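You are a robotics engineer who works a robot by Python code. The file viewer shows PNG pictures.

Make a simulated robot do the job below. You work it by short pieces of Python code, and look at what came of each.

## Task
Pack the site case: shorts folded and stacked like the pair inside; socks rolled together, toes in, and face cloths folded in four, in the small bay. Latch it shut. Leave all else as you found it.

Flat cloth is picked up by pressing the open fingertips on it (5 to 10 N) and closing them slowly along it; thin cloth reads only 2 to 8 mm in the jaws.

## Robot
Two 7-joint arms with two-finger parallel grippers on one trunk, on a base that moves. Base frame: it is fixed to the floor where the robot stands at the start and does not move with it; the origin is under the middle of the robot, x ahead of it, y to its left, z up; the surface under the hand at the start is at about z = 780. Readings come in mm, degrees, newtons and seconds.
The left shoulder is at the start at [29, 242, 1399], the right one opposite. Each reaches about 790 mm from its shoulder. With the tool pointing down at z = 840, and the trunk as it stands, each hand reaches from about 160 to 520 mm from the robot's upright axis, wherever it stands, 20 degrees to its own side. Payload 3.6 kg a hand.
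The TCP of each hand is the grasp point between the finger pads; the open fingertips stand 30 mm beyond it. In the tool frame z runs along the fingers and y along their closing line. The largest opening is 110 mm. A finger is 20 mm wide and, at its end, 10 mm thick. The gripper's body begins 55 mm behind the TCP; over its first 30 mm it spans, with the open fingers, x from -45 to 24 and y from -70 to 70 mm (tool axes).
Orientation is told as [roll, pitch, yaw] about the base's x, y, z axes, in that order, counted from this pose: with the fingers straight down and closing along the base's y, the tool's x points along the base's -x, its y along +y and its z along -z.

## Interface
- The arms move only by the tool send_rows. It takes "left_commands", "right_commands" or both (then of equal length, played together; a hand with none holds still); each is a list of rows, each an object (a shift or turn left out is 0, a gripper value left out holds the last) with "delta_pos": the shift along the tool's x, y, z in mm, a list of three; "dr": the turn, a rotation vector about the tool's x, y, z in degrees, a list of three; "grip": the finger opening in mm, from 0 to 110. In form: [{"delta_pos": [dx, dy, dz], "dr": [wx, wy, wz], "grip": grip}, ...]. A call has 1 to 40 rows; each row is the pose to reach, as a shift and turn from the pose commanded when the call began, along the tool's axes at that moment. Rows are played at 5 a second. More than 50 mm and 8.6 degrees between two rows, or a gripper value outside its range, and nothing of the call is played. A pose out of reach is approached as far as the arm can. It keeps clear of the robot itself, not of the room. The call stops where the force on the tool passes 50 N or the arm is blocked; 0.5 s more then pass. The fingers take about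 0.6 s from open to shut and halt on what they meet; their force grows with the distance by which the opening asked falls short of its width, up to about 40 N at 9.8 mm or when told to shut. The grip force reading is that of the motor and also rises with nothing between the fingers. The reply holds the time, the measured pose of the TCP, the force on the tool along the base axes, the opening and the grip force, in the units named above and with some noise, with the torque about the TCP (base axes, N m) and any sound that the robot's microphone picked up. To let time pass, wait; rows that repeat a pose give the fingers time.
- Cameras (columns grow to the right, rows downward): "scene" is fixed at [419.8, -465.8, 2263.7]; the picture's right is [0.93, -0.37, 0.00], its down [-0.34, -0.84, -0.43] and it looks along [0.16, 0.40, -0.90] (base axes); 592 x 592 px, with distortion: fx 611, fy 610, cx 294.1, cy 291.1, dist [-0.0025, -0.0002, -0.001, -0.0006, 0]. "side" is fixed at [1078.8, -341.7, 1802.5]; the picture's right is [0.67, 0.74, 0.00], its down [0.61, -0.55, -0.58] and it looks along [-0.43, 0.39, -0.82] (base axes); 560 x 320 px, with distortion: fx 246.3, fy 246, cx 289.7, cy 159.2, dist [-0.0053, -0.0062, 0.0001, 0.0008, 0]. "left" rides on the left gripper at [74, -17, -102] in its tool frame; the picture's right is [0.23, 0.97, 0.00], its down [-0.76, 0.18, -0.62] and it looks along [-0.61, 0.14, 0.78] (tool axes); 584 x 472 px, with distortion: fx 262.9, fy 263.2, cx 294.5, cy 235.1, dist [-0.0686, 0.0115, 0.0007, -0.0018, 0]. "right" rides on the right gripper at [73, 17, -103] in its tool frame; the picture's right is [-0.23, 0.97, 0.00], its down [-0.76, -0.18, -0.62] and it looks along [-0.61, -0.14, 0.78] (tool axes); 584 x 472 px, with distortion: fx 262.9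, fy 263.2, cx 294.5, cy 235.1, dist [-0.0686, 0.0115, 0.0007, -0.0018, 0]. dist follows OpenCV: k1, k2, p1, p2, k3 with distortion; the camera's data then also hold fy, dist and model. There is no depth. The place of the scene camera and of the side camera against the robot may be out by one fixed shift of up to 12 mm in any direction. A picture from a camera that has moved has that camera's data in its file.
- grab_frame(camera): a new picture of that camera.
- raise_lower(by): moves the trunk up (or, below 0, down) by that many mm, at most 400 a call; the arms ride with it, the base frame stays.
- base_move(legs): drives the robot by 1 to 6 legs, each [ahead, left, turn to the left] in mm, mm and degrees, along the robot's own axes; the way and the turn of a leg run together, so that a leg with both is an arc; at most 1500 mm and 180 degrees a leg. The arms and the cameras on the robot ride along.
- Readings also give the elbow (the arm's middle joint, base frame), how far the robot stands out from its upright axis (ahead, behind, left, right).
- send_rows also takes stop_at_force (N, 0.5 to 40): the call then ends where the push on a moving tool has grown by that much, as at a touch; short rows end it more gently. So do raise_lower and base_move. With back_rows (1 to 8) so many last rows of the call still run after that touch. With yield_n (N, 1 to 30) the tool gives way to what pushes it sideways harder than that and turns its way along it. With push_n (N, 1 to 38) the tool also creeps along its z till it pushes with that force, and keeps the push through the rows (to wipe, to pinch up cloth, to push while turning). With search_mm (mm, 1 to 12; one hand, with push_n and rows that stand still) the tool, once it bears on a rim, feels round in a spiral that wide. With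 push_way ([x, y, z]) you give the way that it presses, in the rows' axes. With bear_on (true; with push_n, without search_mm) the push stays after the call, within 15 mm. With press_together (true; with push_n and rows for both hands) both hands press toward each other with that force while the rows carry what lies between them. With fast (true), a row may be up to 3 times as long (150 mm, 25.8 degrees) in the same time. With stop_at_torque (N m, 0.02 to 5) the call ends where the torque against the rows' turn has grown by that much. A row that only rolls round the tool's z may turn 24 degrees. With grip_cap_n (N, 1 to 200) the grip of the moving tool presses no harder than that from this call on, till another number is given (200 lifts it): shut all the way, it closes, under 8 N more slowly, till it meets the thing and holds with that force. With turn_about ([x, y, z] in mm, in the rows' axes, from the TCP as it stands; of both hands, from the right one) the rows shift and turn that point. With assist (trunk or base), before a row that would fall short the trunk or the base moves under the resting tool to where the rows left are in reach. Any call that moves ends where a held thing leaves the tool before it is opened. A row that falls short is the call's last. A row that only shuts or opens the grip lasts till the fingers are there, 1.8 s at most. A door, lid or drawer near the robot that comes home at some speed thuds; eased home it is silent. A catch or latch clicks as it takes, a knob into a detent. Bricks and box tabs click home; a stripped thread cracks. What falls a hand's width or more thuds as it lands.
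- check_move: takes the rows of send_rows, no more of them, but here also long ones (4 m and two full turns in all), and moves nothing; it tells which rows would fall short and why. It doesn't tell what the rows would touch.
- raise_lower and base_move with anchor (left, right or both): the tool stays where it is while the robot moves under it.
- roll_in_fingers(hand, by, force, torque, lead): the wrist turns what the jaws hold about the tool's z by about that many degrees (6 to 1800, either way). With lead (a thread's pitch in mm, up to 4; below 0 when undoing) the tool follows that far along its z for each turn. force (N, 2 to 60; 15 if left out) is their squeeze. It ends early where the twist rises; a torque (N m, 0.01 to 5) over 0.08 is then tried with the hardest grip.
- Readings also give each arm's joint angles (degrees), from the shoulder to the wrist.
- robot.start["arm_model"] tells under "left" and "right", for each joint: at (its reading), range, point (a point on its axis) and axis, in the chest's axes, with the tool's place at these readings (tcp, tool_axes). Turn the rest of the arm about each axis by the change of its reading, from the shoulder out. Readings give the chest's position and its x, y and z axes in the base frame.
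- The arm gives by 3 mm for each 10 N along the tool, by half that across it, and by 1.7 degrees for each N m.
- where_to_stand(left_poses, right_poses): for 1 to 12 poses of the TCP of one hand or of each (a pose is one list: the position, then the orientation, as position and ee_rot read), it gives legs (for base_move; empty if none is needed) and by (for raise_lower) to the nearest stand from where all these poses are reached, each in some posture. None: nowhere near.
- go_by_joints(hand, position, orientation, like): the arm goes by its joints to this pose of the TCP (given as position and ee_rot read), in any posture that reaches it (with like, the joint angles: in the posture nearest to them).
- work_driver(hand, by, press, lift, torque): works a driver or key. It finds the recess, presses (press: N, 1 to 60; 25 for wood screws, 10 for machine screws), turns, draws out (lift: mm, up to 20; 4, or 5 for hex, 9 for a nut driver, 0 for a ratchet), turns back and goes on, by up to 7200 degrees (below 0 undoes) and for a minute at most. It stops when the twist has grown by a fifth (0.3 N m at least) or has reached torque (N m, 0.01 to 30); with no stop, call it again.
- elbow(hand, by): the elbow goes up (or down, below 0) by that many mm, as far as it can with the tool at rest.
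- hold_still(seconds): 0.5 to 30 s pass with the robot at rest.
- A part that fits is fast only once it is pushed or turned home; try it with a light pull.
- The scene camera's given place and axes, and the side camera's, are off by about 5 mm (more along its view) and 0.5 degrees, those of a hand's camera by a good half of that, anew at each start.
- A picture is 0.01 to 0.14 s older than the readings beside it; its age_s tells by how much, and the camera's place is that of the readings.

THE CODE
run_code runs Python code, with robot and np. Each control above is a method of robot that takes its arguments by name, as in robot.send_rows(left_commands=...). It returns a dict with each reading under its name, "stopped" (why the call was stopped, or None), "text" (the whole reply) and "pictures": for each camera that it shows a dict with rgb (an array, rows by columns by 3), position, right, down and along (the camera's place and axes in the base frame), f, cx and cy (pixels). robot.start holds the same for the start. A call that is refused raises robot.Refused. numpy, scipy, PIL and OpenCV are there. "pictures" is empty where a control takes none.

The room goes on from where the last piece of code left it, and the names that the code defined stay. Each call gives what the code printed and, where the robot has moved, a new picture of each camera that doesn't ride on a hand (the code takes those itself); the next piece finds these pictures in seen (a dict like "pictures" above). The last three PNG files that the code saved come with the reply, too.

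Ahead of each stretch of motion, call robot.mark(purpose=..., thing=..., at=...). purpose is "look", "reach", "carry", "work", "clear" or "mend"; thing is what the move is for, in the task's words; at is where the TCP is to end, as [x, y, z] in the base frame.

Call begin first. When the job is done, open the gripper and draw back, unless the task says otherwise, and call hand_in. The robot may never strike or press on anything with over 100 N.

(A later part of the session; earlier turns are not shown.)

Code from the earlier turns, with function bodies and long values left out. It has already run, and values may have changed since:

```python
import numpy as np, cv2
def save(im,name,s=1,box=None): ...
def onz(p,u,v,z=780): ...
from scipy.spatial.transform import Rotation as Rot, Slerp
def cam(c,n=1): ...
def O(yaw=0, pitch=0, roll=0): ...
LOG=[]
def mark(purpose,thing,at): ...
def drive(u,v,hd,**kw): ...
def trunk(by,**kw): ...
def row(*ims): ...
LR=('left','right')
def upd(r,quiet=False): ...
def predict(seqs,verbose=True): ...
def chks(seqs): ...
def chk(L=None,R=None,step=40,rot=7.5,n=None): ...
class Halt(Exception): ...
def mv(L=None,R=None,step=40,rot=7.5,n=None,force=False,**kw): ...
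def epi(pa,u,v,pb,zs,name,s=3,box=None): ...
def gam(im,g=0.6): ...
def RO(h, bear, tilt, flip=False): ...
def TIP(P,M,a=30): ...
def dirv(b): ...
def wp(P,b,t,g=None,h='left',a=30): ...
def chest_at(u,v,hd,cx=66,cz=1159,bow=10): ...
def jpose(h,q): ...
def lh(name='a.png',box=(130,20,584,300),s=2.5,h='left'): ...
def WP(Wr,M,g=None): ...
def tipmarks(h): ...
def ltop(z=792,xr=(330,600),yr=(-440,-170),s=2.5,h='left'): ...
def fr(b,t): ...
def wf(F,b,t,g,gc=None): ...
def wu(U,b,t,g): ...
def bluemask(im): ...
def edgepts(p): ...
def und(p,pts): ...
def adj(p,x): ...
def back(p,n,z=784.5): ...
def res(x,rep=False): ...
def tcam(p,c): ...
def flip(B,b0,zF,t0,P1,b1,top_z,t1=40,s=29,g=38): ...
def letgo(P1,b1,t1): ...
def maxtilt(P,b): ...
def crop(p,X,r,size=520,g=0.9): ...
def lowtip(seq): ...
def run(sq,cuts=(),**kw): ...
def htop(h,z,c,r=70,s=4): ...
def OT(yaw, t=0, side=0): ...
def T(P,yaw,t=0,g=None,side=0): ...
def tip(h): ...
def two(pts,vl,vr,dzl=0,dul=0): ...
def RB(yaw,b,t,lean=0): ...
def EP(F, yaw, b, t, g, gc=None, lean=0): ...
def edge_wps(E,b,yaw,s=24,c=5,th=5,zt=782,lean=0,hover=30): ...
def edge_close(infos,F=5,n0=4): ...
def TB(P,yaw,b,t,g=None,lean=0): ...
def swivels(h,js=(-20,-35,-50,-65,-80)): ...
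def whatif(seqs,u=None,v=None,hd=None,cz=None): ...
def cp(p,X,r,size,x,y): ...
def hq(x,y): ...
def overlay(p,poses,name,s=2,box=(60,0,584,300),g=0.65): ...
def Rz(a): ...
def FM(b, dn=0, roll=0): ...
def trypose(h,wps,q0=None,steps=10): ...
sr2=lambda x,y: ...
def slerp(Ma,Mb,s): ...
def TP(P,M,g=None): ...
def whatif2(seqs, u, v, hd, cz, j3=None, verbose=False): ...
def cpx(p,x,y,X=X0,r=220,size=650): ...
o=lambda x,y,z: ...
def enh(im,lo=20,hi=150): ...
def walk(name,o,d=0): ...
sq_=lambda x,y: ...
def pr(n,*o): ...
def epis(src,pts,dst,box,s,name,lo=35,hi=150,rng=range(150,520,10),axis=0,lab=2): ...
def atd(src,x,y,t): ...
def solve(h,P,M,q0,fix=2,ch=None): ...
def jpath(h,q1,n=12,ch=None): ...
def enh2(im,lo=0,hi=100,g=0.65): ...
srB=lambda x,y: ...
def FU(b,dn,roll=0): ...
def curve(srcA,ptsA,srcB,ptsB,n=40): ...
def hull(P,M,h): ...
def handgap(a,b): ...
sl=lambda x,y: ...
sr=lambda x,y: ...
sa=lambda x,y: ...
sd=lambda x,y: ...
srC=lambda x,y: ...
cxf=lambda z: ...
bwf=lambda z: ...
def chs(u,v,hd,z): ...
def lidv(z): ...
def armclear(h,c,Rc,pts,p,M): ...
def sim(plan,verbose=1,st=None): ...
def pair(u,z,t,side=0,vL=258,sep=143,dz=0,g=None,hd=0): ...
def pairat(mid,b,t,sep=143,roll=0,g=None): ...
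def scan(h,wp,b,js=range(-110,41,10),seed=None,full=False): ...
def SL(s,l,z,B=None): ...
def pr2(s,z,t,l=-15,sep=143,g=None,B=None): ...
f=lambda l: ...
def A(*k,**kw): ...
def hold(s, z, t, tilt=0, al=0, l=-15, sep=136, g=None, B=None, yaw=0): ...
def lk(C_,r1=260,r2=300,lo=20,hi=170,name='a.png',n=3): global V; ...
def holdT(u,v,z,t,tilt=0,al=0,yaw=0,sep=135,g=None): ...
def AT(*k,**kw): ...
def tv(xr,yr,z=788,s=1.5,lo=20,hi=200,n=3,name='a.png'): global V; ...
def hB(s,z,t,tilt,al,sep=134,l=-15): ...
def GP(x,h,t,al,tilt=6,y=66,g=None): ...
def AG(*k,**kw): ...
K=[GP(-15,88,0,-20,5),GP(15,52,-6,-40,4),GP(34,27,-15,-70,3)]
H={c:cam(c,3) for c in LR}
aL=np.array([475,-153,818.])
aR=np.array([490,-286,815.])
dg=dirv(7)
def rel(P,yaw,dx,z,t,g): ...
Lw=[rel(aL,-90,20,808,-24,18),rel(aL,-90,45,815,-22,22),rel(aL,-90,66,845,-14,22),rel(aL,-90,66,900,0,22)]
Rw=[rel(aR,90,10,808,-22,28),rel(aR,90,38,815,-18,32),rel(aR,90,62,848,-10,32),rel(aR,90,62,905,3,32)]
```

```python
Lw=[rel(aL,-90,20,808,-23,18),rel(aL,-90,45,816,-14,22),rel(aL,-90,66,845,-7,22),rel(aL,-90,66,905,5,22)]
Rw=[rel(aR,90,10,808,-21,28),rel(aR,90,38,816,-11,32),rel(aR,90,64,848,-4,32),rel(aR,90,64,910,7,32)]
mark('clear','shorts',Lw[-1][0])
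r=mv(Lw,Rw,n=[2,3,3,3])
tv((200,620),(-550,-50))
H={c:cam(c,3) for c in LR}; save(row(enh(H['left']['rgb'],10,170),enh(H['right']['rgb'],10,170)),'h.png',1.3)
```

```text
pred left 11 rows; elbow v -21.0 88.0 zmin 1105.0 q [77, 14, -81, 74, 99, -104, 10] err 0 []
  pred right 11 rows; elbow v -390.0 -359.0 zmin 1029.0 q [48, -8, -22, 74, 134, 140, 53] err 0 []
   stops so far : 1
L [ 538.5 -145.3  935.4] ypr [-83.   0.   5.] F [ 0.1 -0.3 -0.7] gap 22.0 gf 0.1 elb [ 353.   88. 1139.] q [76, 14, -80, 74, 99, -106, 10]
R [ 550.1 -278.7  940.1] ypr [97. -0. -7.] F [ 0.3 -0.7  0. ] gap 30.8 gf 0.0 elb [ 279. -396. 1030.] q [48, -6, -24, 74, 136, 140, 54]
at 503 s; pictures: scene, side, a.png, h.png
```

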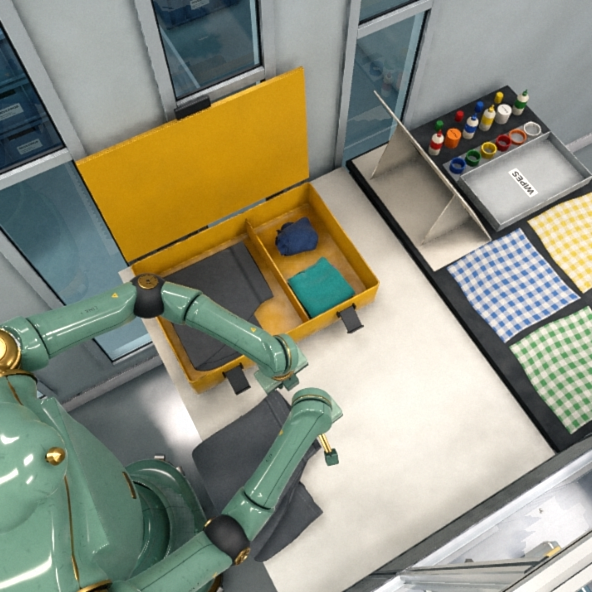

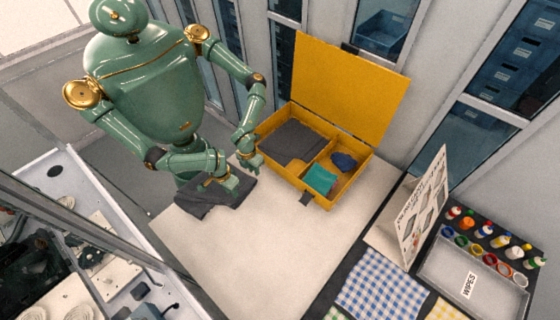

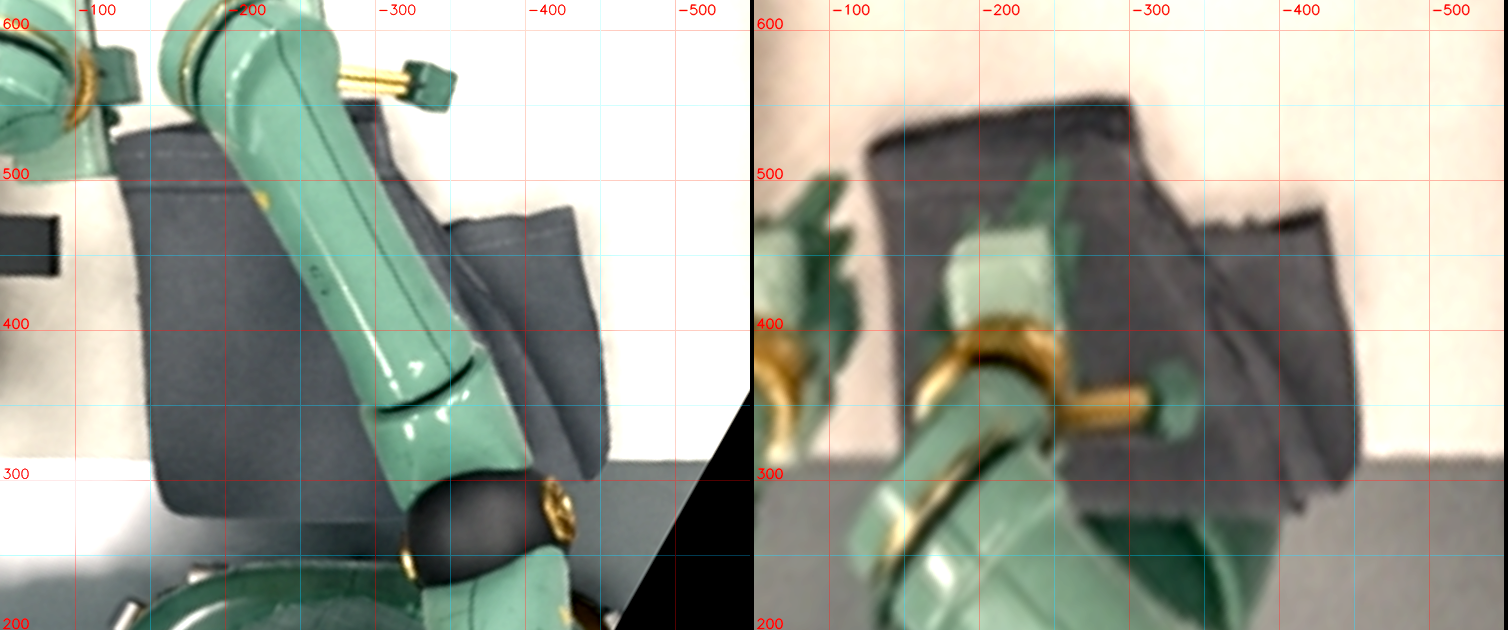

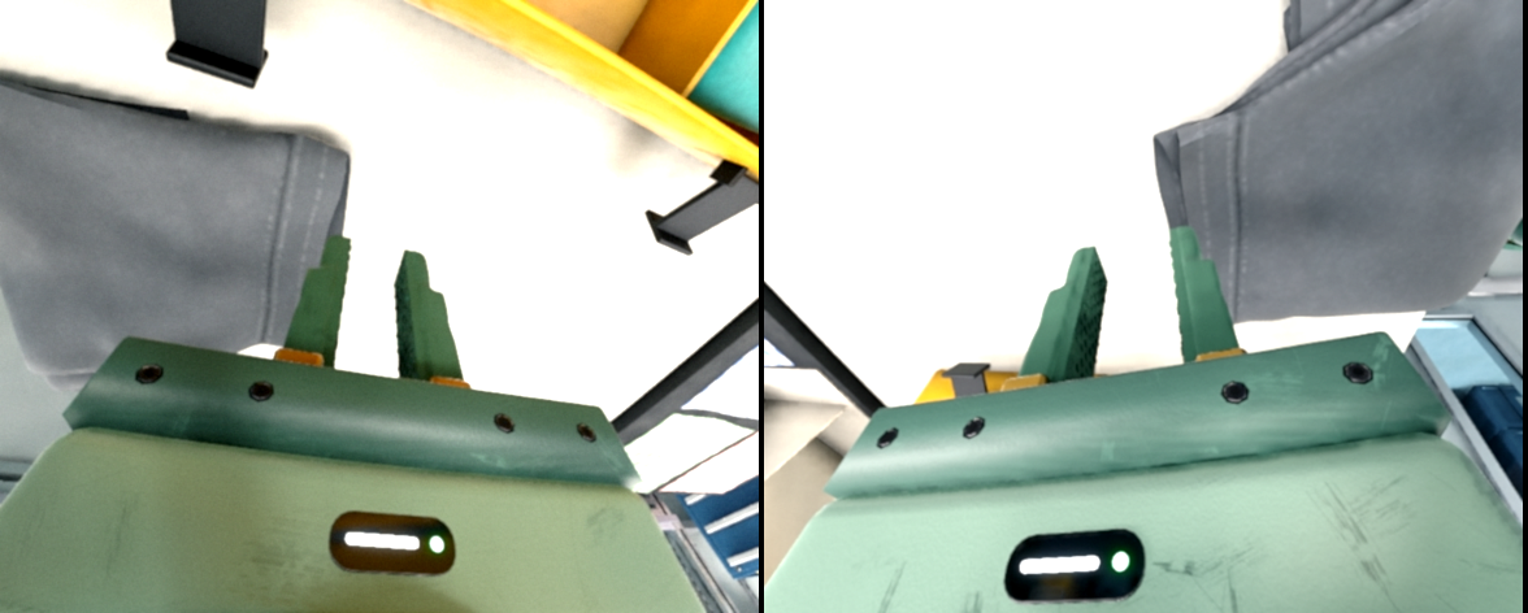

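```python
def Ry_(t): return Rot.from_euler('y',-t,degrees=True).as_matrix()
def Rx_(a): return Rot.from_euler('x',a,degrees=True).as_matrix()
PHI=[20,0]; YAWS=[-90,90]; SEP=[170]
def cpair(u,z,t,vL=245,yaw=0,g=None):
    Rb=Rz(yaw); PL=np.array([u,vL,z],float); PR=PL+Rb@np.array([0,-SEP[0],0])
    return TP(PL,Rb@Ry_(t)@Rx_(PHI[0])@O(YAWS[0]),g),TP(PR,Rb@Ry_(t)@Rx_(PHI[1])@O(YAWS[1]),g)
f=lambda l:'%d..%d'%(l[0],l[-1]) if l else '-'
PHI[:]=[20,15]
KEY=[(665,1160,65),(665,1040,55),(560,950,40),(490,885,22),(430,825,5),(402,850,-8)]
print(handgap(*cpair(430,825,5)))
for b3 in [(20,0,10),(20,-60,15),(-20,40,5),(60,-60,20)]:
    print('base',b3)
    for k in KEY:
        a,b=cpair(*k); s=''
        for cz in (1240,1320,1400):
            l=[x[0] for x in scan('left',a,b3+(cz,))]; r_=[x[0] for x in scan('right',b,b3+(cz,))]
            s+=' | %d L %s R %s'%(cz,f(l),f(r_))
        print('  ',k,s)
```

```text
(67, np.int64(4), np.int64(7))
base (20, 0, 10)
   (665, 1160, 65)  | 1240 L -30..-20 R -50..-20 | 1320 L -40..-20 R -60..-30 | 1400 L -50..-20 R -70..-30
   (665, 1040, 55)  | 1240 L -30..-20 R -50..-30 | 1320 L -50..-20 R -50..-30 | 1400 L -100..-20 R -50..-30
   (560, 950, 40)  | 1240 L -40..-30 R -50..-40 | 1320 L -40..-30 R -50..-40 | 1400 L -60..-30 R -50..-40
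   (490, 885, 22)  | 1240 L -40..-30 R -40..-40 | 1320 L -40..-30 R -40..-40 | 1400 L -60..-30 R -
   (430, 825, 5)  | 1240 L -40..-30 R -40..-40 | 1320 L -50..-30 R - | 1400 L -110..-30 R -
   (402, 850, -8)  | 1240 L - R - | 1320 L -50..-30 R - | 1400 L -110..-30 R -
base (20, -60, 15)
   (665, 1160, 65)  | 1240 L -50..-10 R -60..-30 | 1320 L -60..-10 R -70..-30 | 1400 L -110..-20 R -80..-30
   (665, 1040, 55)  | 1240 L -60..-10 R -50..-30 | 1320 L -110..-20 R -60..-30 | 1400 L -110..-10 R -60..-30
   (560, 950, 40)  | 1240 L -50..-20 R -60..-40 | 1320 L -60..-20 R -60..-40 | 1400 L -110..-20 R -60..-50
   (490, 885, 22)  | 1240 L -50..-20 R -50..-40 | 1320 L -60..-20 R - | 1400 L -110..-30 R -
   (430, 825, 5)  | 1240 L -50..-20 R -40..-40 | 1320 L -80..-30 R - | 1400 L -110..-30 R -
   (402, 850, -8)  | 1240 L - R - | 1320 L -80..-20 R - | 1400 L -110..-30 R -
base (-20, 40, 5)
   (665, 1160, 65)  | 1240 L -30..-10 R -40..-20 | 1320 L -40..-20 R -40..-20 | 1400 L -50..-20 R -40..-30
   (665, 1040, 55)  | 1240 L -30..-10 R -30..-20 | 1320 L -50..-20 R -20..-20 | 1400 L -110..-10 R -20..-20
   (560, 950, 40)  | 1240 L -30..-30 R -40..-30 | 1320 L -40..-30 R -30..-30 | 1400 L -60..-30 R -
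   (490, 885, 22)  | 1240 L -30..-30 R -30..-30 | 1320 L -40..-30 R - | 1400 L -60..-30 R -
   (430, 825, 5)  | 1240 L -40..-30 R - | 1320 L -50..-30 R - | 1400 L -110..-30 R -
   (402, 850, -8)  | 1240 L - R -30..-30 | 1320 L -50..-30 R - | 1400 L -110..-30 R -
base (60, -60, 20)
   (665, 1160, 65)  | 1240 L -40..-20 R -70..-30 | 1320 L -60..-20 R -80..-30 | 1400 L -70..-30 R -100..-30
   (665, 1040, 55)  | 1240 L -50..-20 R -70..-30 | 1320 L -80..-30 R -70..-30 | 1400 L -110..-30 R -80..-30
   (560, 950, 40)  | 1240 L -50..-30 R -70..-40 | 1320 L -60..-30 R -70..-40 | 1400 L -110..-30 R -70..-40
   (490, 885, 22)  | 1240 L -50..-30 R -60..-40 | 1320 L -60..-30 R -50..-40 | 1400 L -110..-30 R -
   (430, 825, 5)  | 1240 L -50..-30 R -40..-40 | 1320 L -70..-30 R - | 1400 L -110..-40 R -
   (402, 850, -8)  | 1240 L - R -40..-40 | 1320 L -70..-30 R - | 1400 L -110..-30 R -
at 503 s; pictures: none, as the robot has not moved
```

```python
for ph in ([20,15],[20,25]):
  PHI[:]=ph; print('PHI',ph,handgap(*cpair(430,825,5)))
  for b3 in [(30,-20,25),(0,20,20),(40,0,30),(0,60,15)]:
    print('base',b3)
    for k in [KEY[1],KEY[2],KEY[4],KEY[5]]:
        a,b=cpair(*k); s=''
        for cz in (1270,1330):
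            l=[x[0] for x in scan('left',a,b3+(cz,),js=range(-90,11,10))]; r_=[x[0] for x in scan('right',b,b3+(cz,),js=range(-90,11,10))]
            s+=' | %d L %s R %s'%(cz,f(l),f(r_))
        print('  ',k,s)
```

```text
PHI [20, 15] (67, np.int64(4), np.int64(7))
base (30, -20, 25)
   (665, 1040, 55)  | 1270 L -90..-40 R -60..-20 | 1330 L -90..-40 R -60..-20
   (560, 950, 40)  | 1270 L -60..-40 R -60..-30 | 1330 L -70..-50 R -60..-30
   (430, 825, 5)  | 1270 L -70..-50 R -30..-30 | 1330 L -90..-50 R -
   (402, 850, -8)  | 1270 L -70..-40 R -20..-20 | 1330 L -90..-50 R -20..-20
base (0, 20, 20)
   (665, 1040, 55)  | 1270 L -80..-40 R -40..-10 | 1330 L -90..-40 R -40..-10
   (560, 950, 40)  | 1270 L -50..-40 R -40..-20 | 1330 L -70..-50 R -40..-20
   (430, 825, 5)  | 1270 L -60..-50 R -20..-20 | 1330 L -90..-50 R -20..-20
   (402, 850, -8)  | 1270 L -60..-50 R -20..-20 | 1330 L -90..-50 R -
base (40, 0, 30)
   (665, 1040, 55)  | 1270 L -90..-50 R -60..-10 | 1330 L -90..-60 R -70..-10
   (560, 950, 40)  | 1270 L -60..-50 R -60..-20 | 1330 L -80..-60 R -70..-20
   (430, 825, 5)  | 1270 L -70..-60 R -20..-20 | 1330 L -90..-60 R -20..-20
   (402, 850, -8)  | 1270 L -70..-60 R -20..-20 | 1330 L -90..-60 R -
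base (0, 60, 15)
   (665, 1040, 55)  | 1270 L -50..-30 R -30..-10 | 1330 L -80..-40 R -30..-10
   (560, 950, 40)  | 1270 L -50..-40 R -30..-20 | 1330 L -50..-50 R -30..-20
   (430, 825, 5)  | 1270 L -50..-50 R -20..-20 | 1330 L -60..-50 R -
   (402, 850, -8)  | 1270 L - R -20..-20 | 1330 L -60..-50 R -
PHI [20, 25] (84, np.int64(4), np.int64(7))
base (30, -20, 25)
   (665, 1040, 55)  | 1270 L -90..-40 R -20..-10 | 1330 L -90..-40 R -10..-10
   (560, 950, 40)  | 1270 L -60..-40 R -30..-20 | 1330 L -70..-50 R -20..-20
   (430, 825, 5)  | 1270 L -70..-50 R - | 1330 L -90..-50 R -
   (402, 850, -8)  | 1270 L -70..-40 R - | 1330 L -90..-50 R -
base (0, 20, 20)
   (665, 1040, 55)  | 1270 L -80..-40 R 0..0 | 1330 L -90..-40 R -
   (560, 950, 40)  | 1270 L -50..-40 R -10..-10 | 1330 L -70..-50 R -
   (430, 825, 5)  | 1270 L -60..-50 R - | 1330 L -90..-50 R -
   (402, 850, -8)  | 1270 L -60..-50 R - | 1330 L -90..-50 R -
base (40, 0, 30)
   (665, 1040, 55)  | 1270 L -90..-50 R -10..0 | 1330 L -90..-60 R 0..0
   (560, 950, 40)  | 1270 L -60..-50 R -20..-10 | 1330 L -80..-60 R -20..-10
   (430, 825, 5)  | 1270 L -70..-60 R - | 1330 L -90..-60 R -
   (402, 850, -8)  | 1270 L -70..-60 R - | 1330 L -90..-60 R -
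base (0, 60, 15)
   (665, 1040, 55)  | 1270 L -50..-30 R - | 1330 L -80..-40 R -
   (560, 950, 40)  | 1270 L -50..-40 R - | 1330 L -50..-50 R -
   (430, 825, 5)  | 1270 L -50..-50 R - | 1330 L -60..-50 R -
   (402, 850, -8)  | 1270 L - R -10..-10 | 1330 L -60..-50 R -
at 503 s; pictures: none, as the robot has not moved
```

```python
SEP[0]=173
for ph in ([14,0],[14,6]):
  PHI[:]=ph; print('PHI',ph,handgap(*cpair(430,825,5)))
  for b3 in [(30,-20,25),(0,20,20),(0,-20,20),(0,40,12)]:
    print('base',b3)
    for k in [KEY[1],KEY[2],KEY[4],KEY[5]]:
        a,b=cpair(*k,vL=235); s=''
        for cz in (1270,1330):
            l=[x[0] for x in scan('left',a,b3+(cz,),js=range(-90,11,10))]; r_=[x[0] for x in scan('right',b,b3+(cz,),js=range(-90,11,10))]
            s+=' | %d L %s R %s'%(cz,f(l),f(r_))
        print('  ',k,s)
```

```text
PHI [14, 0] (58, np.int64(4), np.int64(8))
base (30, -20, 25)
   (665, 1040, 55)  | 1270 L -70..-30 R -80..-20 | 1330 L -90..-40 R -80..-20
   (560, 950, 40)  | 1270 L -60..-40 R -80..-30 | 1330 L -70..-40 R -80..-30
   (430, 825, 5)  | 1270 L -60..-40 R -50..-30 | 1330 L -90..-50 R -40..-30
   (402, 850, -8)  | 1270 L -60..-40 R -40..-40 | 1330 L -90..-50 R -30..-30
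base (0, 20, 20)
   (665, 1040, 55)  | 1270 L -60..-30 R -70..-20 | 1330 L -90..-30 R -70..-20
   (560, 950, 40)  | 1270 L -50..-40 R -70..-30 | 1330 L -60..-40 R -70..-30
   (430, 825, 5)  | 1270 L -50..-40 R -40..-30 | 1330 L -70..-50 R -40..-30
   (402, 850, -8)  | 1270 L -60..-40 R -40..-30 | 1330 L -80..-50 R -30..-30
base (0, -20, 20)
   (665, 1040, 55)  | 1270 L -80..-20 R -70..-20 | 1330 L -90..-20 R -70..-20
   (560, 950, 40)  | 1270 L -50..-30 R -70..-30 | 1330 L -70..-40 R -70..-40
   (430, 825, 5)  | 1270 L -60..-40 R -50..-40 | 1330 L -90..-40 R -40..-40
   (402, 850, -8)  | 1270 L -60..-30 R -40..-30 | 1330 L -90..-40 R -30..-30
base (0, 40, 12)
   (665, 1040, 55)  | 1270 L -40..-30 R -70..-20 | 1330 L -50..-30 R -70..-30
   (560, 950, 40)  | 1270 L -40..-30 R -70..-30 | 1330 L -40..-40 R -70..-40
   (430, 825, 5)  | 1270 L -40..-40 R -50..-40 | 1330 L -50..-40 R -40..-40
   (402, 850, -8)  | 1270 L - R -40..-30 | 1330 L -50..-40 R -40..-40
PHI [14, 6] (67, np.int64(4), np.int64(7))
base (30, -20, 25)
   (665, 1040, 55)  | 1270 L -70..-30 R -70..-20 | 1330 L -90..-40 R -80..-20
   (560, 950, 40)  | 1270 L -60..-40 R -70..-30 | 1330 L -70..-40 R -70..-30
   (430, 825, 5)  | 1270 L -60..-40 R -40..-30 | 1330 L -90..-50 R -30..-30
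   (402, 850, -8)  | 1270 L -60..-40 R -30..-30 | 1330 L -90..-50 R -30..-30
base (0, 20, 20)
   (665, 1040, 55)  | 1270 L -60..-30 R -60..-10 | 1330 L -90..-30 R -60..-20
   (560, 950, 40)  | 1270 L -50..-40 R -60..-20 | 1330 L -60..-40 R -60..-30
   (430, 825, 5)  | 1270 L -50..-40 R -30..-30 | 1330 L -70..-50 R -30..-30
   (402, 850, -8)  | 1270 L -60..-40 R -30..-20 | 1330 L -80..-50 R -20..-20
base (0, -20, 20)
   (665, 1040, 55)  | 1270 L -80..-20 R -60..-20 | 1330 L -90..-20 R -70..-20
   (560, 950, 40)  | 1270 L -50..-30 R -60..-30 | 1330 L -70..-40 R -60..-30
   (430, 825, 5)  | 1270 L -60..-40 R -40..-30 | 1330 L -90..-40 R -30..-30
   (402, 850, -8)  | 1270 L -60..-30 R -30..-30 | 1330 L -90..-40 R -30..-30
base (0, 40, 12)
   (665, 1040, 55)  | 1270 L -40..-30 R -60..-20 | 1330 L -50..-30 R -60..-20
   (560, 950, 40)  | 1270 L -40..-30 R -60..-30 | 1330 L -40..-40 R -60..-30
   (430, 825, 5)  | 1270 L -40..-40 R -40..-30 | 1330 L -50..-40 R -30..-30
   (402, 850, -8)  | 1270 L - R -30..-30 | 1330 L -50..-40 R -30..-30
at 503 s; pictures: none, as the robot has not moved
```

```python
PHI[:]=[14,3]
def AC(*k,**kw): return ('arms',)+tuple(cpair(*k,**kw))
BG=(-225,-235,0); BC=(10,-20,22)
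def relpair(k,Bfrom,Bto):
    Rr=Rz(Bto[2]-Bfrom[2])
    return tuple((np.r_[Bto[:2],0]+Rr@(w[0]-np.r_[Bfrom[:2],0]),Rr@w[1],w[2]) for w in k)
st0=cpair(650,1165,62,vL=225)
plan=[('ride',)+BG+(1290,),AC(230,830,60,vL=-218,yaw=6),AC(300,790,70,vL=-210,yaw=6),AC(360,880,65,vL=-205,yaw=6),AC(440,1040,60,vL=-215,yaw=0),('arms',)+relpair(st0,BC,BG),('ride',)+BC+(None,),
      AC(665,1040,55,vL=235),AC(560,950,40,vL=235),AC(490,885,22,vL=235),AC(430,825,5,vL=235),AC(402,850,-8,vL=235),AC(402,930,0,vL=225)]
tot,s1=sim(plan); print(tot)
```

```text
ride l [ 318. -174.  953.] elb [ 116.   48. 1189.] q [74, 13, -80, 71, 99, -105, 7] e 0 lid 216 cc 127 case 175
ride r [ 333. -307.  958.] elb [  56. -424. 1087.] q [48, -8, -22, 70, 137, 136, 55] e 0 lid 578 cc 57 case 267
arms l [ 230. -218.  830.] elb [  45.  -34. 1072.] q [52, -3, -111, 74, 39, -122, 68] e 0 lid 331 cc 62 case 227
arms r [ 248. -390.  830.] elb [-218. -490.  978.] q [-9, 4, -13, 101, 164, 33, 93] e 1 lid 628 cc 10 case 319
arms l [ 300. -210.  790.] elb [  18. -100. 1068.] q [49, -16, -124, 36, 27, -94, 66] e 0 lid 452 cc 22 case 257
arms r [ 318. -382.  790.] elb [-149. -462.  977.] q [4, -2, -9, 73, 164, 4, 104] e 0 lid 692 cc 29 case 368
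arms l [ 360. -205.  880.] elb [  85.  -52. 1129.] q [65, -6, -115, 58, 38, -100, 56] e 0 lid 427 cc 53 case 221
arms r [ 378. -377.  880.] elb [ -96. -491.  987.] q [14, 4, -18, 85, 164, 34, 99] e 0 lid 687 cc 41 case 343
arms l [ 440. -215. 1040.] elb [ 129.  -22. 1232.] q [85, 0, -105, 67, 52, -93, 32] e 0 lid 390 cc 86 case 224
arms r [ 440. -388. 1040.] elb [   2. -492. 1033.] q [34, 5, -19, 93, 157, 73, 90] e 0 lid 689 cc 56 case 346
arms l [ 460. -248. 1165.] elb [ 134.   28. 1308.] q [99, 9, -101, 79, 52, -72, 8] e 0 lid 348 cc 115 case 303
arms r [ 395. -408. 1165.] elb [  42. -466. 1066.] q [44, 0, -25, 105, 119, 113, 87] e 0 lid 675 cc 69 case 404
ride l [ 650.  225. 1165.] elb [ 244.  359. 1308.] q [99, 9, -101, 79, 52, -72, 8] e 0 lid 28 cc 125 case 310
ride r [ 650.   52. 1165.] elb [ 344. -134. 1066.] q [44, 0, -25, 105, 119, 113, 87] e 0 lid 273 cc 71 case 152
arms l [ 665.  235. 1040.] elb [ 255.  328. 1248.] q [88, 3, -106, 62, 48, -60, 2] e 0 lid 29 cc 114 case 202
arms r [ 665.   62. 1040.] elb [ 314. -145. 1038.] q [36, 0, -24, 93, 128, 96, 102] e 0 lid 248 cc 59 case 138
arms l [560. 235. 950.] elb [ 233.  369. 1227.] q [84, 11, -110, 81, 57, -72, 7] e 0 lid 23 cc 121 case 143
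arms r [560.  62. 950.] elb [ 255. -159. 1004.] q [24, -1, -28, 101, 125, 109, 99] e 0 lid 240 cc 38 case 123
arms l [490. 235. 885.] elb [ 230.  368. 1212.] q [82, 11, -112, 81, 74, -77, -1] e 0 lid 27 cc 128 case 103
arms r [490.  62. 885.] elb [ 232. -160.  995.] q [19, -3, -27, 100, 128, 121, 94] e 0 lid 235 cc 29 case 108
arms l [430. 235. 825.] elb [ 229.  352. 1185.] q [77, 9, -114, 74, 89, -81, -11] e 0 lid 30 cc 119 case 55
arms r [430.  62. 825.] elb [ 215. -157.  992.] q [16, -5, -24, 93, 135, 125, 92] e 0 lid 228 cc 21 case 59
arms l [402. 235. 850.] elb [ 236.  346. 1199.] q [79, 7, -113, 71, 107, -93, -15] e 0 lid 28 cc 118 case 67
arms r [402.  62. 850.] elb [ 249. -163. 1000.] q [22, -1, -26, 93, 137, 146, 85] e 0 lid 230 cc 28 case 72
arms l [402. 225. 930.] elb [ 233.  377. 1258.] q [90, 13, -112, 90, 107, -94, -2] e 0 lid 28 cc 128 case 120
arms r [402.  52. 930.] elb [ 309. -203. 1023.] q [31, 11, -40, 109, 136, 164, 88] e 0 lid 242 cc 57 case 124
{'err': 1, 'lid': 23, 'cc': 10, 'q2': -16, 'wall': 377, 'rw': -493, 'case': 55, 'lim': 0}
at 503 s; pictures: none, as the robot has not moved
```

```python
for BG in [(-190,-200,0),(-200,-180,-6)]:
    plan=[('ride',)+BG+(None,),('j3','left',-55),AC(250,830,52,vL=-216,yaw=6),AC(305,790,62,vL=-210,yaw=6),AC(360,880,60,vL=-205,yaw=6),AC(440,1040,60,vL=-215,yaw=0),('arms',)+relpair(cpair(650,1107,62,vL=225),BC,BG),('ride',None,None,None,1300),('ride',)+BC+(None,),
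      AC(665,1040,55,vL=235),AC(560,950,40,vL=235),AC(490,885,22,vL=235),AC(430,825,5,vL=235),AC(402,850,-8,vL=235),AC(402,930,0,vL=225)]
    tot,s1=sim(plan); print(tot); print()
```

```text
ride l [ 353. -139.  905.] elb [ 159.   89. 1139.] q [76, 14, -80, 74, 99, -105, 10] e 0 lid 210 cc 130 case 165
ride r [ 368. -272.  910.] elb [  95. -393. 1032.] q [49, -7, -23, 73, 136, 139, 55] e 0 lid 568 cc 60 case 256
j3 l [ 353. -139.  905.] elb [ 132.   61. 1076.] q [61, 8, -55, 74, 88, -126, 11] e 0 lid 270 cc 106 case 166
arms l [ 250. -216.  830.] elb [ 53.  -1. 992.] q [43, -2, -88, 84, 34, -133, 52] e 0 lid 305 cc 50 case 169
arms r [ 268. -388.  830.] elb [-185. -472.  932.] q [-9, 7, -9, 118, 164, 59, 79] e 16 lid 594 cc 24 case 270
arms l [ 305. -210.  790.] elb [  69.  -25. 1011.] q [48, -7, -100, 63, 24, -113, 55] e 0 lid 390 cc 45 case 242
arms r [ 323. -382.  790.] elb [-142. -500.  932.] q [-1, 12, -17, 98, 164, 32, 103] e 5 lid 690 cc 74 case 361
arms l [ 360. -205.  880.] elb [ 109.   -4. 1048.] q [58, -3, -91, 74, 33, -118, 45] e 0 lid 364 cc 60 case 219
arms r [ 378. -377.  880.] elb [ -69. -530.  947.] q [13, 19, -23, 105, 164, 55, 101] e 5 lid 688 cc 86 case 343
arms l [ 440. -215. 1040.] elb [ 159.    5. 1134.] q [75, -2, -80, 77, 44, -115, 27] e 0 lid 340 cc 79 case 222
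arms r [ 440. -388. 1040.] elb [  42. -531.  997.] q [37, 19, -24, 109, 161, 87, 93] e 0 lid 689 cc 100 case 347
arms l [ 495. -213. 1107.] elb [ 175.   69. 1194.] q [87, 10, -83, 81, 44, -81, 0] e 0 lid 284 cc 115 case 272
arms r [ 430. -373. 1107.] elb [  98. -487. 1034.] q [50, 11, -36, 107, 125, 120, 97] e 0 lid 629 cc 104 case 374
ride l [ 495. -213. 1165.] elb [ 165.   64. 1256.] q [85, 9, -84, 78, 44, -78, -2] e 0 lid 286 cc 126 case 297
ride r [ 430. -373. 1165.] elb [  91. -485. 1097.] q [49, 11, -36, 105, 127, 117, 98] e 0 lid 629 cc 101 case 379
ride l [ 650.  225. 1165.] elb [ 240.  358. 1256.] q [85, 9, -84, 78, 44, -78, -2] e 0 lid 29 cc 126 case 310
ride r [ 650.   52. 1165.] elb [ 377. -179. 1097.] q [49, 11, -36, 105, 127, 117, 98] e 0 lid 273 cc 101 case 201
arms l [ 665.  235. 1040.] elb [ 244.  326. 1213.] q [78, 4, -90, 61, 39, -64, -7] e 0 lid 29 cc 110 case 202
arms r [ 665.   62. 1040.] elb [ 342. -178. 1062.] q [40, 8, -34, 92, 135, 98, 112] e 0 lid 248 cc 85 case 171
arms l [560. 235. 950.] elb [ 210.  368. 1178.] q [71, 13, -92, 80, 50, -80, -3] e 0 lid 27 cc 116 case 143
arms r [560.  62. 950.] elb [ 294. -194. 1027.] q [29, 8, -38, 100, 133, 111, 110] e 0 lid 240 cc 72 case 140
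arms l [490. 235. 885.] elb [ 202.  367. 1162.] q [68, 14, -94, 79, 66, -88, -7] e 0 lid 34 cc 121 case 103
arms r [490.  62. 885.] elb [ 272. -194. 1015.] q [24, 7, -37, 98, 140, 119, 108] e 0 lid 235 cc 63 case 108
arms l [430. 235. 825.] elb [ 200.  350. 1142.] q [64, 11, -95, 71, 79, -93, -14] e 0 lid 37 cc 110 case 55
arms r [430.  62. 825.] elb [ 251. -188. 1008.] q [21, 4, -34, 91, 149, 121, 106] e 0 lid 228 cc 51 case 59
arms l [402. 235. 850.] elb [ 211.  344. 1156.] q [67, 9, -94, 69, 97, -107, -14] e 0 lid 37 cc 110 case 67
arms r [402.  62. 850.] elb [ 276. -188. 1018.] q [26, 6, -35, 91, 155, 136, 100] e 0 lid 230 cc 56 case 72
arms l [402. 225. 930.] elb [ 210.  382. 1198.] q [75, 16, -94, 89, 100, -113, 1] e 0 lid 36 cc 123 case 120
arms r [402.  52. 930.] elb [ 319. -214. 1040.] q [33, 14, -44, 108, 151, 152, 102] e 0 lid 242 cc 76 case 124
{'err': 16, 'lid': 27, 'cc': 24, 'q2': -7, 'wall': 382, 'rw': -533, 'case': 55, 'lim': 0}

ride l [ 346. -176.  905.] elb [ 177.   71. 1139.] q [76, 14, -80, 74, 99, -105, 10] e 0 lid 211 cc 130 case 170
ride r [ 348. -310.  910.] elb [  64. -402. 1032.] q [49, -7, -23, 73, 136, 139, 55] e 0 lid 578 cc 60 case 264
j3 l [ 346. -176.  905.] elb [ 148.   46. 1076.] q [61, 8, -55, 74, 88, -126, 11] e 0 lid 275 cc 106 case 186
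arms l [ 250. -216.  830.] elb [ 66.   1. 993.] q [43, -1, -85, 83, 37, -136, 56] e 0 lid 304 cc 55 case 188
arms r [ 268. -388.  830.] elb [-188. -453.  928.] q [-2, 7, -12, 113, 164, 60, 74] e 40 lid 623 cc 18 case 296
arms l [ 305. -210.  790.] elb [  81.  -23. 1012.] q [49, -5, -98, 63, 28, -116, 58] e 0 lid 380 cc 52 case 234
arms r [ 323. -382.  790.] elb [-136. -513.  941.] q [9, 18, -29, 92, 164, 31, 112] e 15 lid 690 cc 92 case 361
arms l [ 360. -205.  880.] elb [ 123.   -0. 1048.] q [58, 0, -89, 74, 36, -122, 49] e 0 lid 353 cc 67 case 214
arms r [ 378. -377.  880.] elb [ -52. -568.  987.] q [29, 28, -45, 98, 164, 51, 120] e 20 lid 688 cc 110 case 344
arms l [ 440. -215. 1040.] elb [ 172.    9. 1134.] q [75, 3, -79, 78, 47, -119, 31] e 0 lid 330 cc 87 case 216
arms r [ 440. -388. 1040.] elb [  23. -509. 1007.] q [42, 14, -27, 100, 164, 82, 91] e 35 lid 692 cc 103 case 349
arms l [ 480. -264. 1107.] elb [ 191.   50. 1196.] q [87, 10, -84, 81, 45, -81, 0] e 0 lid 293 cc 116 case 265
arms r [ 399. -417. 1107.] elb [  56. -493. 1033.] q [50, 11, -36, 107, 125, 120, 97] e 0 lid 657 cc 101 case 390
ride l [ 480. -264. 1165.] elb [ 181.   46. 1258.] q [86, 9, -85, 78, 45, -78, -1] e 0 lid 295 cc 127 case 299
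ride r [ 399. -417. 1165.] elb [  49. -490. 1095.] q [48, 11, -36, 105, 127, 117, 98] e 0 lid 658 cc 100 case 404
ride l [ 650.  225. 1165.] elb [ 240.  358. 1258.] q [86, 9, -85, 78, 45, -78, -1] e 0 lid 29 cc 127 case 310
ride r [ 650.   52. 1165.] elb [ 375. -177. 1095.] q [48, 11, -36, 105, 127, 117, 98] e 0 lid 273 cc 100 case 199
arms l [ 665.  235. 1040.] elb [ 244.  326. 1214.] q [78, 4, -91, 61, 40, -64, -7] e 0 lid 28 cc 110 case 202
arms r [ 665.   62. 1040.] elb [ 340. -177. 1061.] q [40, 8, -34, 92, 134, 98, 112] e 0 lid 248 cc 84 case 170
arms l [560. 235. 950.] elb [ 211.  368. 1179.] q [71, 13, -93, 80, 50, -79, -2] e 0 lid 27 cc 116 case 143
arms r [560.  62. 950.] elb [ 293. -193. 1026.] q [29, 8, -38, 100, 133, 111, 110] e 0 lid 240 cc 70 case 139
arms l [490. 235. 885.] elb [ 203.  368. 1164.] q [68, 14, -94, 79, 66, -87, -7] e 0 lid 34 cc 122 case 103
arms r [490.  62. 885.] elb [ 270. -193. 1015.] q [24, 6, -37, 98, 140, 119, 107] e 0 lid 235 cc 62 case 108
arms l [430. 235. 825.] elb [ 201.  350. 1143.] q [64, 11, -96, 71, 79, -93, -14] e 0 lid 37 cc 111 case 55
arms r [430.  62. 825.] elb [ 250. -187. 1007.] q [21, 4, -34, 91, 149, 121, 105] e 0 lid 228 cc 50 case 59
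arms l [402. 235. 850.] elb [ 212.  345. 1158.] q [67, 9, -95, 69, 97, -107, -14] e 0 lid 37 cc 111 case 67
arms r [402.  62. 850.] elb [ 275. -187. 1018.] q [25, 5, -35, 91, 155, 136, 100] e 0 lid 230 cc 55 case 72
arms l [402. 225. 930.] elb [ 211.  382. 1200.] q [75, 16, -95, 89, 101, -112, 1] e 0 lid 36 cc 123 case 120
arms r [402.  52. 930.] elb [ 318. -214. 1040.] q [33, 14, -44, 108, 150, 152, 102] e 0 lid 242 cc 75 case 124
{'err': 40, 'lid': 27, 'cc': 18, 'q2': -7, 'wall': 382, 'rw': -578, 'case': 55, 'lim': 0}
at 503 s; pictures: none, as the robot has not moved
```

```python
sc=cam('scene',3); 
for px in [(2,447),(80,405),(158,362)]: print('skirting foot',onz(sc,*px,0).round())
for px in [(350,168),(335,172)]: print('table far left',onz(sc,*px,783).round())
save(enh(sc['rgb'],20,230),'a.png',2.5,(0,130,380,480))
PHI[:]=[14,0]
for BG in [(-215,-250,10),(-200,-240,16)]:
    plan=[('ride',)+BG+(None,),AC(250,830,52,vL=-216,yaw=6),AC(305,790,62,vL=-210,yaw=6),AC(360,880,60,vL=-205,yaw=6),AC(440,1040,60,vL=-200,yaw=0),('arms',)+relpair(cpair(650,1107,62,vL=225),BC,BG),('j3','left',-40),('ride',None,None,None,1300),('ride',)+BC+(None,),
      AC(665,1040,55,vL=235),AC(560,950,40,vL=235),AC(490,885,22,vL=235),AC(430,825,5,vL=235),AC(402,850,-8,vL=235),AC(402,930,0,vL=225)]
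    tot,s1=sim(plan); print(tot); print()
```

```text
skirting foot [-358.  388.    0.]
skirting foot [-53. 395.   0.]
skirting foot [273. 407.   0.]
table far left [1044.  359.  783.]
table far left [998. 368. 783.]
ride l [309. -96. 905.] elb [  78.   95. 1139.] q [76, 14, -80, 74, 99, -105, 10] e 0 lid 209 cc 130 case 153
ride r [ 347. -224.  910.] elb [ 100. -391. 1032.] q [49, -7, -23, 73, 136, 139, 55] e 0 lid 524 cc 60 case 224
arms l [ 250. -216.  830.] elb [  54.  -16. 1059.] q [62, -6, -108, 82, 48, -119, 56] e 0 lid 322 cc 69 case 165
arms r [ 268. -388.  830.] elb [-181. -486.  933.] q [-11, 0, -7, 119, 152, 60, 86] e 0 lid 560 cc 30 case 244
arms l [ 305. -210.  790.] elb [  44.  -57. 1053.] q [60, -13, -118, 58, 34, -100, 56] e 0 lid 423 cc 47 case 247
arms r [ 323. -382.  790.] elb [-150. -467.  929.] q [-5, -3, -3, 99, 156, 32, 96] e 0 lid 682 cc 25 case 354
arms l [ 360. -205.  880.] elb [  80.  -34. 1107.] q [72, -10, -110, 66, 43, -101, 46] e 0 lid 412 cc 62 case 220
arms r [ 378. -377.  880.] elb [ -83. -475.  929.] q [7, 1, -6, 107, 154, 57, 88] e 0 lid 679 cc 33 case 335
arms l [ 440. -200. 1040.] elb [ 109.   -9. 1203.] q [90, -6, -100, 68, 53, -92, 25] e 0 lid 386 cc 81 case 222
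arms r [ 440. -373. 1040.] elb [  36. -447.  969.] q [31, 0, -7, 110, 140, 91, 77] e 0 lid 675 cc 41 case 336
arms l [ 462. -143. 1107.] elb [ 101.   78. 1247.] q [98, 10, -99, 81, 51, -75, 9] e 0 lid 326 cc 112 case 267
arms r [ 426. -313. 1107.] elb [  61. -376. 1004.] q [40, -11, -17, 105, 110, 106, 81] e 0 lid 592 cc 35 case 347
j3 l [ 462. -143. 1107.] elb [  62.   -3. 1071.] q [59, -5, -40, 81, 19, -87, -34] e 0 lid 323 cc 75 case 272
ride l [ 462. -143. 1165.] elb [  56.   -4. 1137.] q [58, -5, -41, 78, 19, -85, -35] e 0 lid 396 cc 74 case 279
ride r [ 426. -313. 1165.] elb [  57. -379. 1067.] q [39, -11, -17, 103, 112, 105, 83] e 0 lid 593 cc 35 case 353
ride l [ 650.  225. 1165.] elb [ 224.  277. 1137.] q [58, -5, -41, 78, 19, -85, -35] e 0 lid 73 cc 74 case 232
ride r [ 650.   52. 1165.] elb [ 303.  -90. 1067.] q [39, -11, -17, 103, 112, 105, 83] e 0 lid 264 cc 35 case 144
arms l [ 665.  235. 1040.] elb [ 217.  272. 1126.] q [56, -5, -46, 61, 15, -69, -35] e 0 lid 65 cc 70 case 202
arms r [ 665.   62. 1040.] elb [ 285. -110. 1046.] q [33, -9, -16, 90, 121, 90, 99] e 0 lid 240 cc 32 case 137
arms l [560. 235. 950.] elb [ 156.  283. 1061.] q [41, 1, -44, 80, 24, -89, -35] e 0 lid 69 cc 63 case 143
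arms r [560.  62. 950.] elb [ 217. -118. 1015.] q [20, -12, -19, 98, 117, 102, 94] e 0 lid 231 cc 1 case 132
arms l [490. 235. 885.] elb [ 136.  268. 1043.] q [35, -1, -41, 79, 33, -106, -36] e 0 lid 81 cc 52 case 103
arms r [490.  62. 885.] elb [ 192. -114. 1011.] q [15, -14, -17, 96, 118, 115, 87] e 0 lid 226 cc -12 case 108
arms l [430. 235. 825.] elb [ 130.  252. 1037.] q [32, -3, -38, 71, 39, -116, -37] e 0 lid 84 cc 41 case 55
arms r [430.  62. 825.] elb [ 182. -112. 1010.] q [14, -16, -14, 89, 122, 122, 83] e 0 lid 219 cc -17 case 59
arms l [402. 235. 850.] elb [ 146.  224. 1045.] q [33, -10, -29, 69, 46, -139, -32] e 0 lid 87 cc 25 case 67
arms r [402.  62. 850.] elb [ 212. -117. 1014.] q [19, -13, -16, 89, 117, 148, 70] e 0 lid 221 cc -11 case 72
arms l [402. 225. 930.] elb [ 132.  184. 1039.] q [28, -16, -22, 89, 48, -158, -26] e 0 lid 100 cc -2 case 120
arms r [402.  52. 930.] elb [ 172.  -80. 1024.] q [15, -23, -8, 106, 73, 164, 34] e 62 lid 234 cc -40 case 125
{'err': 62, 'lid': 65, 'cc': -40, 'q2': -23, 'wall': 283, 'rw': -486, 'case': 55, 'lim': 0}

ride l [305. -32. 905.] elb [  56.  134. 1139.] q [76, 14, -80, 74, 99, -105, 10] e 0 lid 204 cc 130 case 141
ride r [ 356. -155.  910.] elb [ 128. -347. 1032.] q [49, -7, -23, 73, 136, 139, 55] e 0 lid 457 cc 60 case 181
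arms l [ 250. -216.  830.] elb [  42.  -18. 1059.] q [61, -13, -111, 77, 47, -116, 53] e 0 lid 316 cc 50 case 150
arms r [ 268. -388.  830.] elb [-178. -499.  946.] q [-19, 3, -2, 125, 153, 58, 92] e 0 lid 498 cc 41 case 198
arms l [ 305. -210.  790.] elb [  29.  -62. 1053.] q [58, -21, -122, 52, 33, -96, 53] e 0 lid 433 cc 24 case 247
arms r [ 323. -382.  790.] elb [-147. -474.  935.] q [-12, -1, 1, 106, 155, 31, 101] e 0 lid 682 cc 33 case 354
arms l [ 360. -205.  880.] elb [  67.  -40. 1106.] q [70, -18, -112, 60, 42, -97, 43] e 0 lid 425 cc 39 case 220
arms r [ 378. -377.  880.] elb [ -78. -490.  929.] q [-1, 6, -1, 115, 155, 58, 92] e 0 lid 679 cc 46 case 335
arms l [ 440. -200. 1040.] elb [  97.  -17. 1201.] q [89, -15, -101, 62, 52, -89, 22] e 0 lid 399 cc 59 case 222
arms r [ 440. -373. 1040.] elb [  55. -465.  957.] q [25, 9, -4, 120, 141, 97, 79] e 0 lid 675 cc 60 case 336
arms l [ 462.  -63. 1107.] elb [  80.  119. 1247.] q [98, 10, -99, 81, 51, -75, 9] e 0 lid 312 cc 93 case 252
arms r [ 444. -235. 1107.] elb [ 102. -355. 1005.] q [42, -7, -21, 105, 112, 110, 84] e 0 lid 531 cc 49 case 309
j3 l [ 462.  -63. 1107.] elb [  50.   34. 1071.] q [59, -5, -40, 81, 19, -87, -34] e 0 lid 309 cc 75 case 258
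ride l [ 462.  -63. 1165.] elb [  44.   33. 1137.] q [58, -5, -41, 78, 19, -85, -35] e 0 lid 374 cc 74 case 265
ride r [ 444. -235. 1165.] elb [  97. -358. 1069.] q [41, -7, -20, 103, 113, 109, 85] e 0 lid 532 cc 49 case 315
ride l [ 650.  225. 1165.] elb [ 224.  277. 1137.] q [58, -5, -41, 78, 19, -85, -35] e 0 lid 73 cc 74 case 232
ride r [ 650.   52. 1165.] elb [ 318. -107. 1069.] q [41, -7, -20, 103, 113, 109, 85] e 0 lid 264 cc 49 case 147
arms l [ 665.  235. 1040.] elb [ 217.  272. 1126.] q [56, -5, -46, 61, 15, -69, -35] e 0 lid 65 cc 70 case 202
arms r [ 665.   62. 1040.] elb [ 297. -124. 1047.] q [35, -5, -20, 90, 122, 93, 101] e 0 lid 240 cc 43 case 139
arms l [560. 235. 950.] elb [ 156.  283. 1061.] q [41, 1, -44, 80, 24, -89, -35] e 0 lid 69 cc 63 case 143
arms r [560.  62. 950.] elb [ 233. -134. 1014.] q [21, -8, -23, 98, 119, 106, 97] e 0 lid 231 cc 16 case 129
arms l [490. 235. 885.] elb [ 136.  268. 1043.] q [35, -1, -41, 79, 33, -106, -36] e 0 lid 81 cc 52 case 103
arms r [490.  62. 885.] elb [ 208. -132. 1008.] q [17, -10, -22, 96, 121, 118, 91] e 0 lid 226 cc 5 case 108
arms l [430. 235. 825.] elb [ 130.  252. 1037.] q [32, -3, -38, 71, 39, -116, -37] e 0 lid 84 cc 41 case 55
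arms r [430.  62. 825.] elb [ 197. -129. 1006.] q [15, -11, -19, 89, 127, 124, 87] e 0 lid 219 cc -2 case 59
arms l [402. 235. 850.] elb [ 146.  224. 1045.] q [33, -10, -29, 69, 46, -139, -32] e 0 lid 87 cc 25 case 67
arms r [402.  62. 850.] elb [ 229. -136. 1012.] q [20, -8, -21, 89, 125, 148, 76] e 0 lid 221 cc 5 case 72
arms l [402. 225. 930.] elb [ 132.  184. 1039.] q [28, -16, -22, 89, 48, -158, -26] e 0 lid 100 cc -2 case 120
arms r [402.  52. 930.] elb [ 311. -199. 1037.] q [32, 10, -42, 106, 135, 164, 89] e 1 lid 234 cc 38 case 125
{'err': 1, 'lid': 65, 'cc': -2, 'q2': -21, 'wall': 283, 'rw': -499, 'case': 55, 'lim': 0}
at 503 s; pictures: a.png
```

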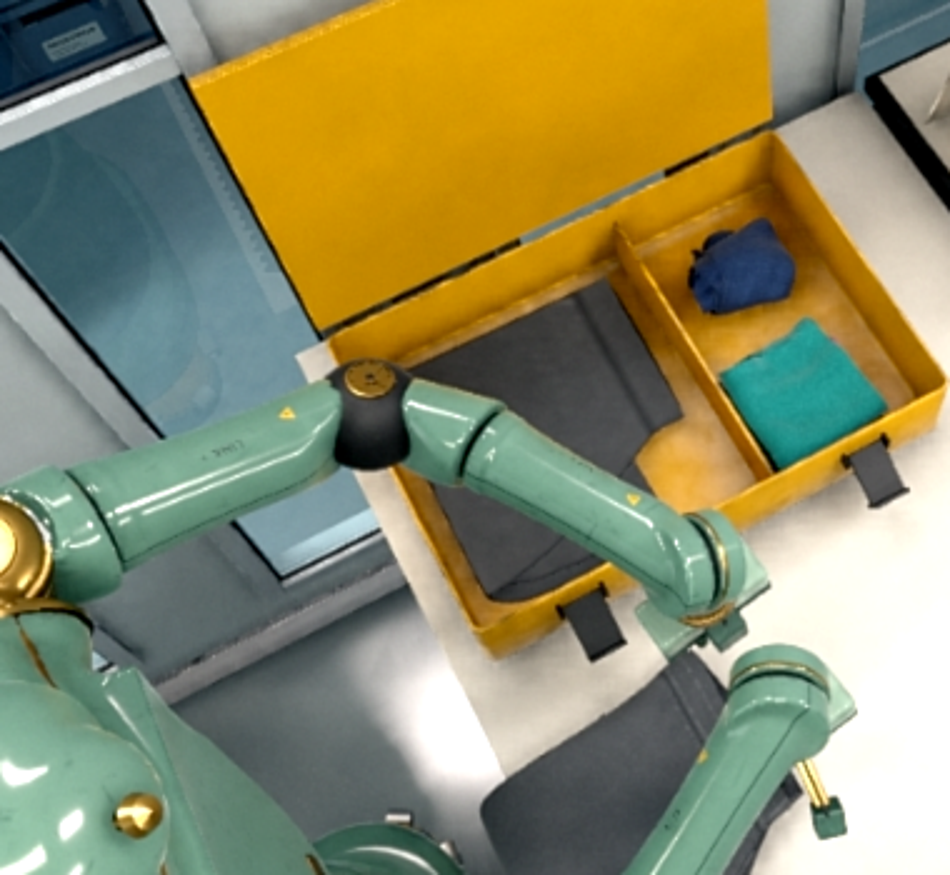

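```python
BG=(-215,-250,10)
a,b=cpair(240,822,56,vL=-218,yaw=6,g=56)
mark('reach','shorts',a[0])
r=drive(*BG)
r=mv([a],[b],step=30)
print(tip('left').round(),tip('right').round())
tv((200,620),(-550,-50))
H={c:cam(c,3) for c in LR}; save(row(enh(H['left']['rgb'],10,190),enh(H['right']['rgb'],10,190)),'h.png',1.3)
```

```text
stops so far : 1
base [-208.8 -250.     9.9] chest [-175. -244. 1242.]
L [309.1 -97.8 936. ] ypr [-72.  -0.   5.] F [-0.2 -0.3 -0.3] gap 22.0 gf 0.1 elb [  83.   95. 1139.] q [76, 14, -80, 74, 99, -106, 10]
R [ 346.1 -227.   940.6] ypr [108.  -0.  -7.] F [ 0.4 -0.8  0.2] gap 30.8 gf 0.1 elb [ 103. -394. 1030.] q [48, -6, -24, 74, 136, 140, 54]
  pred left 8 rows; elbow v -20.0 95.0 zmin 1045.0 q [58, -6, -110, 81, 44, -122, 60] err 0 []
  pred right 8 rows; elbow v -491.0 -413.0 zmin 927.0 q [-16, 0, -7, 118, 152, 49, 92] err 0 []
   stops so far : 1
L [ 217.9 -227.3  838. ] ypr [-72.  -8.  57.] F [-1.6 -0.1  0. ] gap 56.2 gf 0.1 elb [  45.  -19. 1040.] q [57, -6, -109, 81, 43, -123, 60]
R [ 234.1 -392.2  838.3] ypr [ 96.   0. -56.] F [-0.1 -2.4 -0.3] gap 55.5 gf 0.0 elb [-200. -493.  939.] q [-16, 1, -7, 119, 152, 49, 93]
[ 241. -217.  822.] [ 259. -390.  821.]
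at 507 s; pictures: scene, side, a.png, h.png
```

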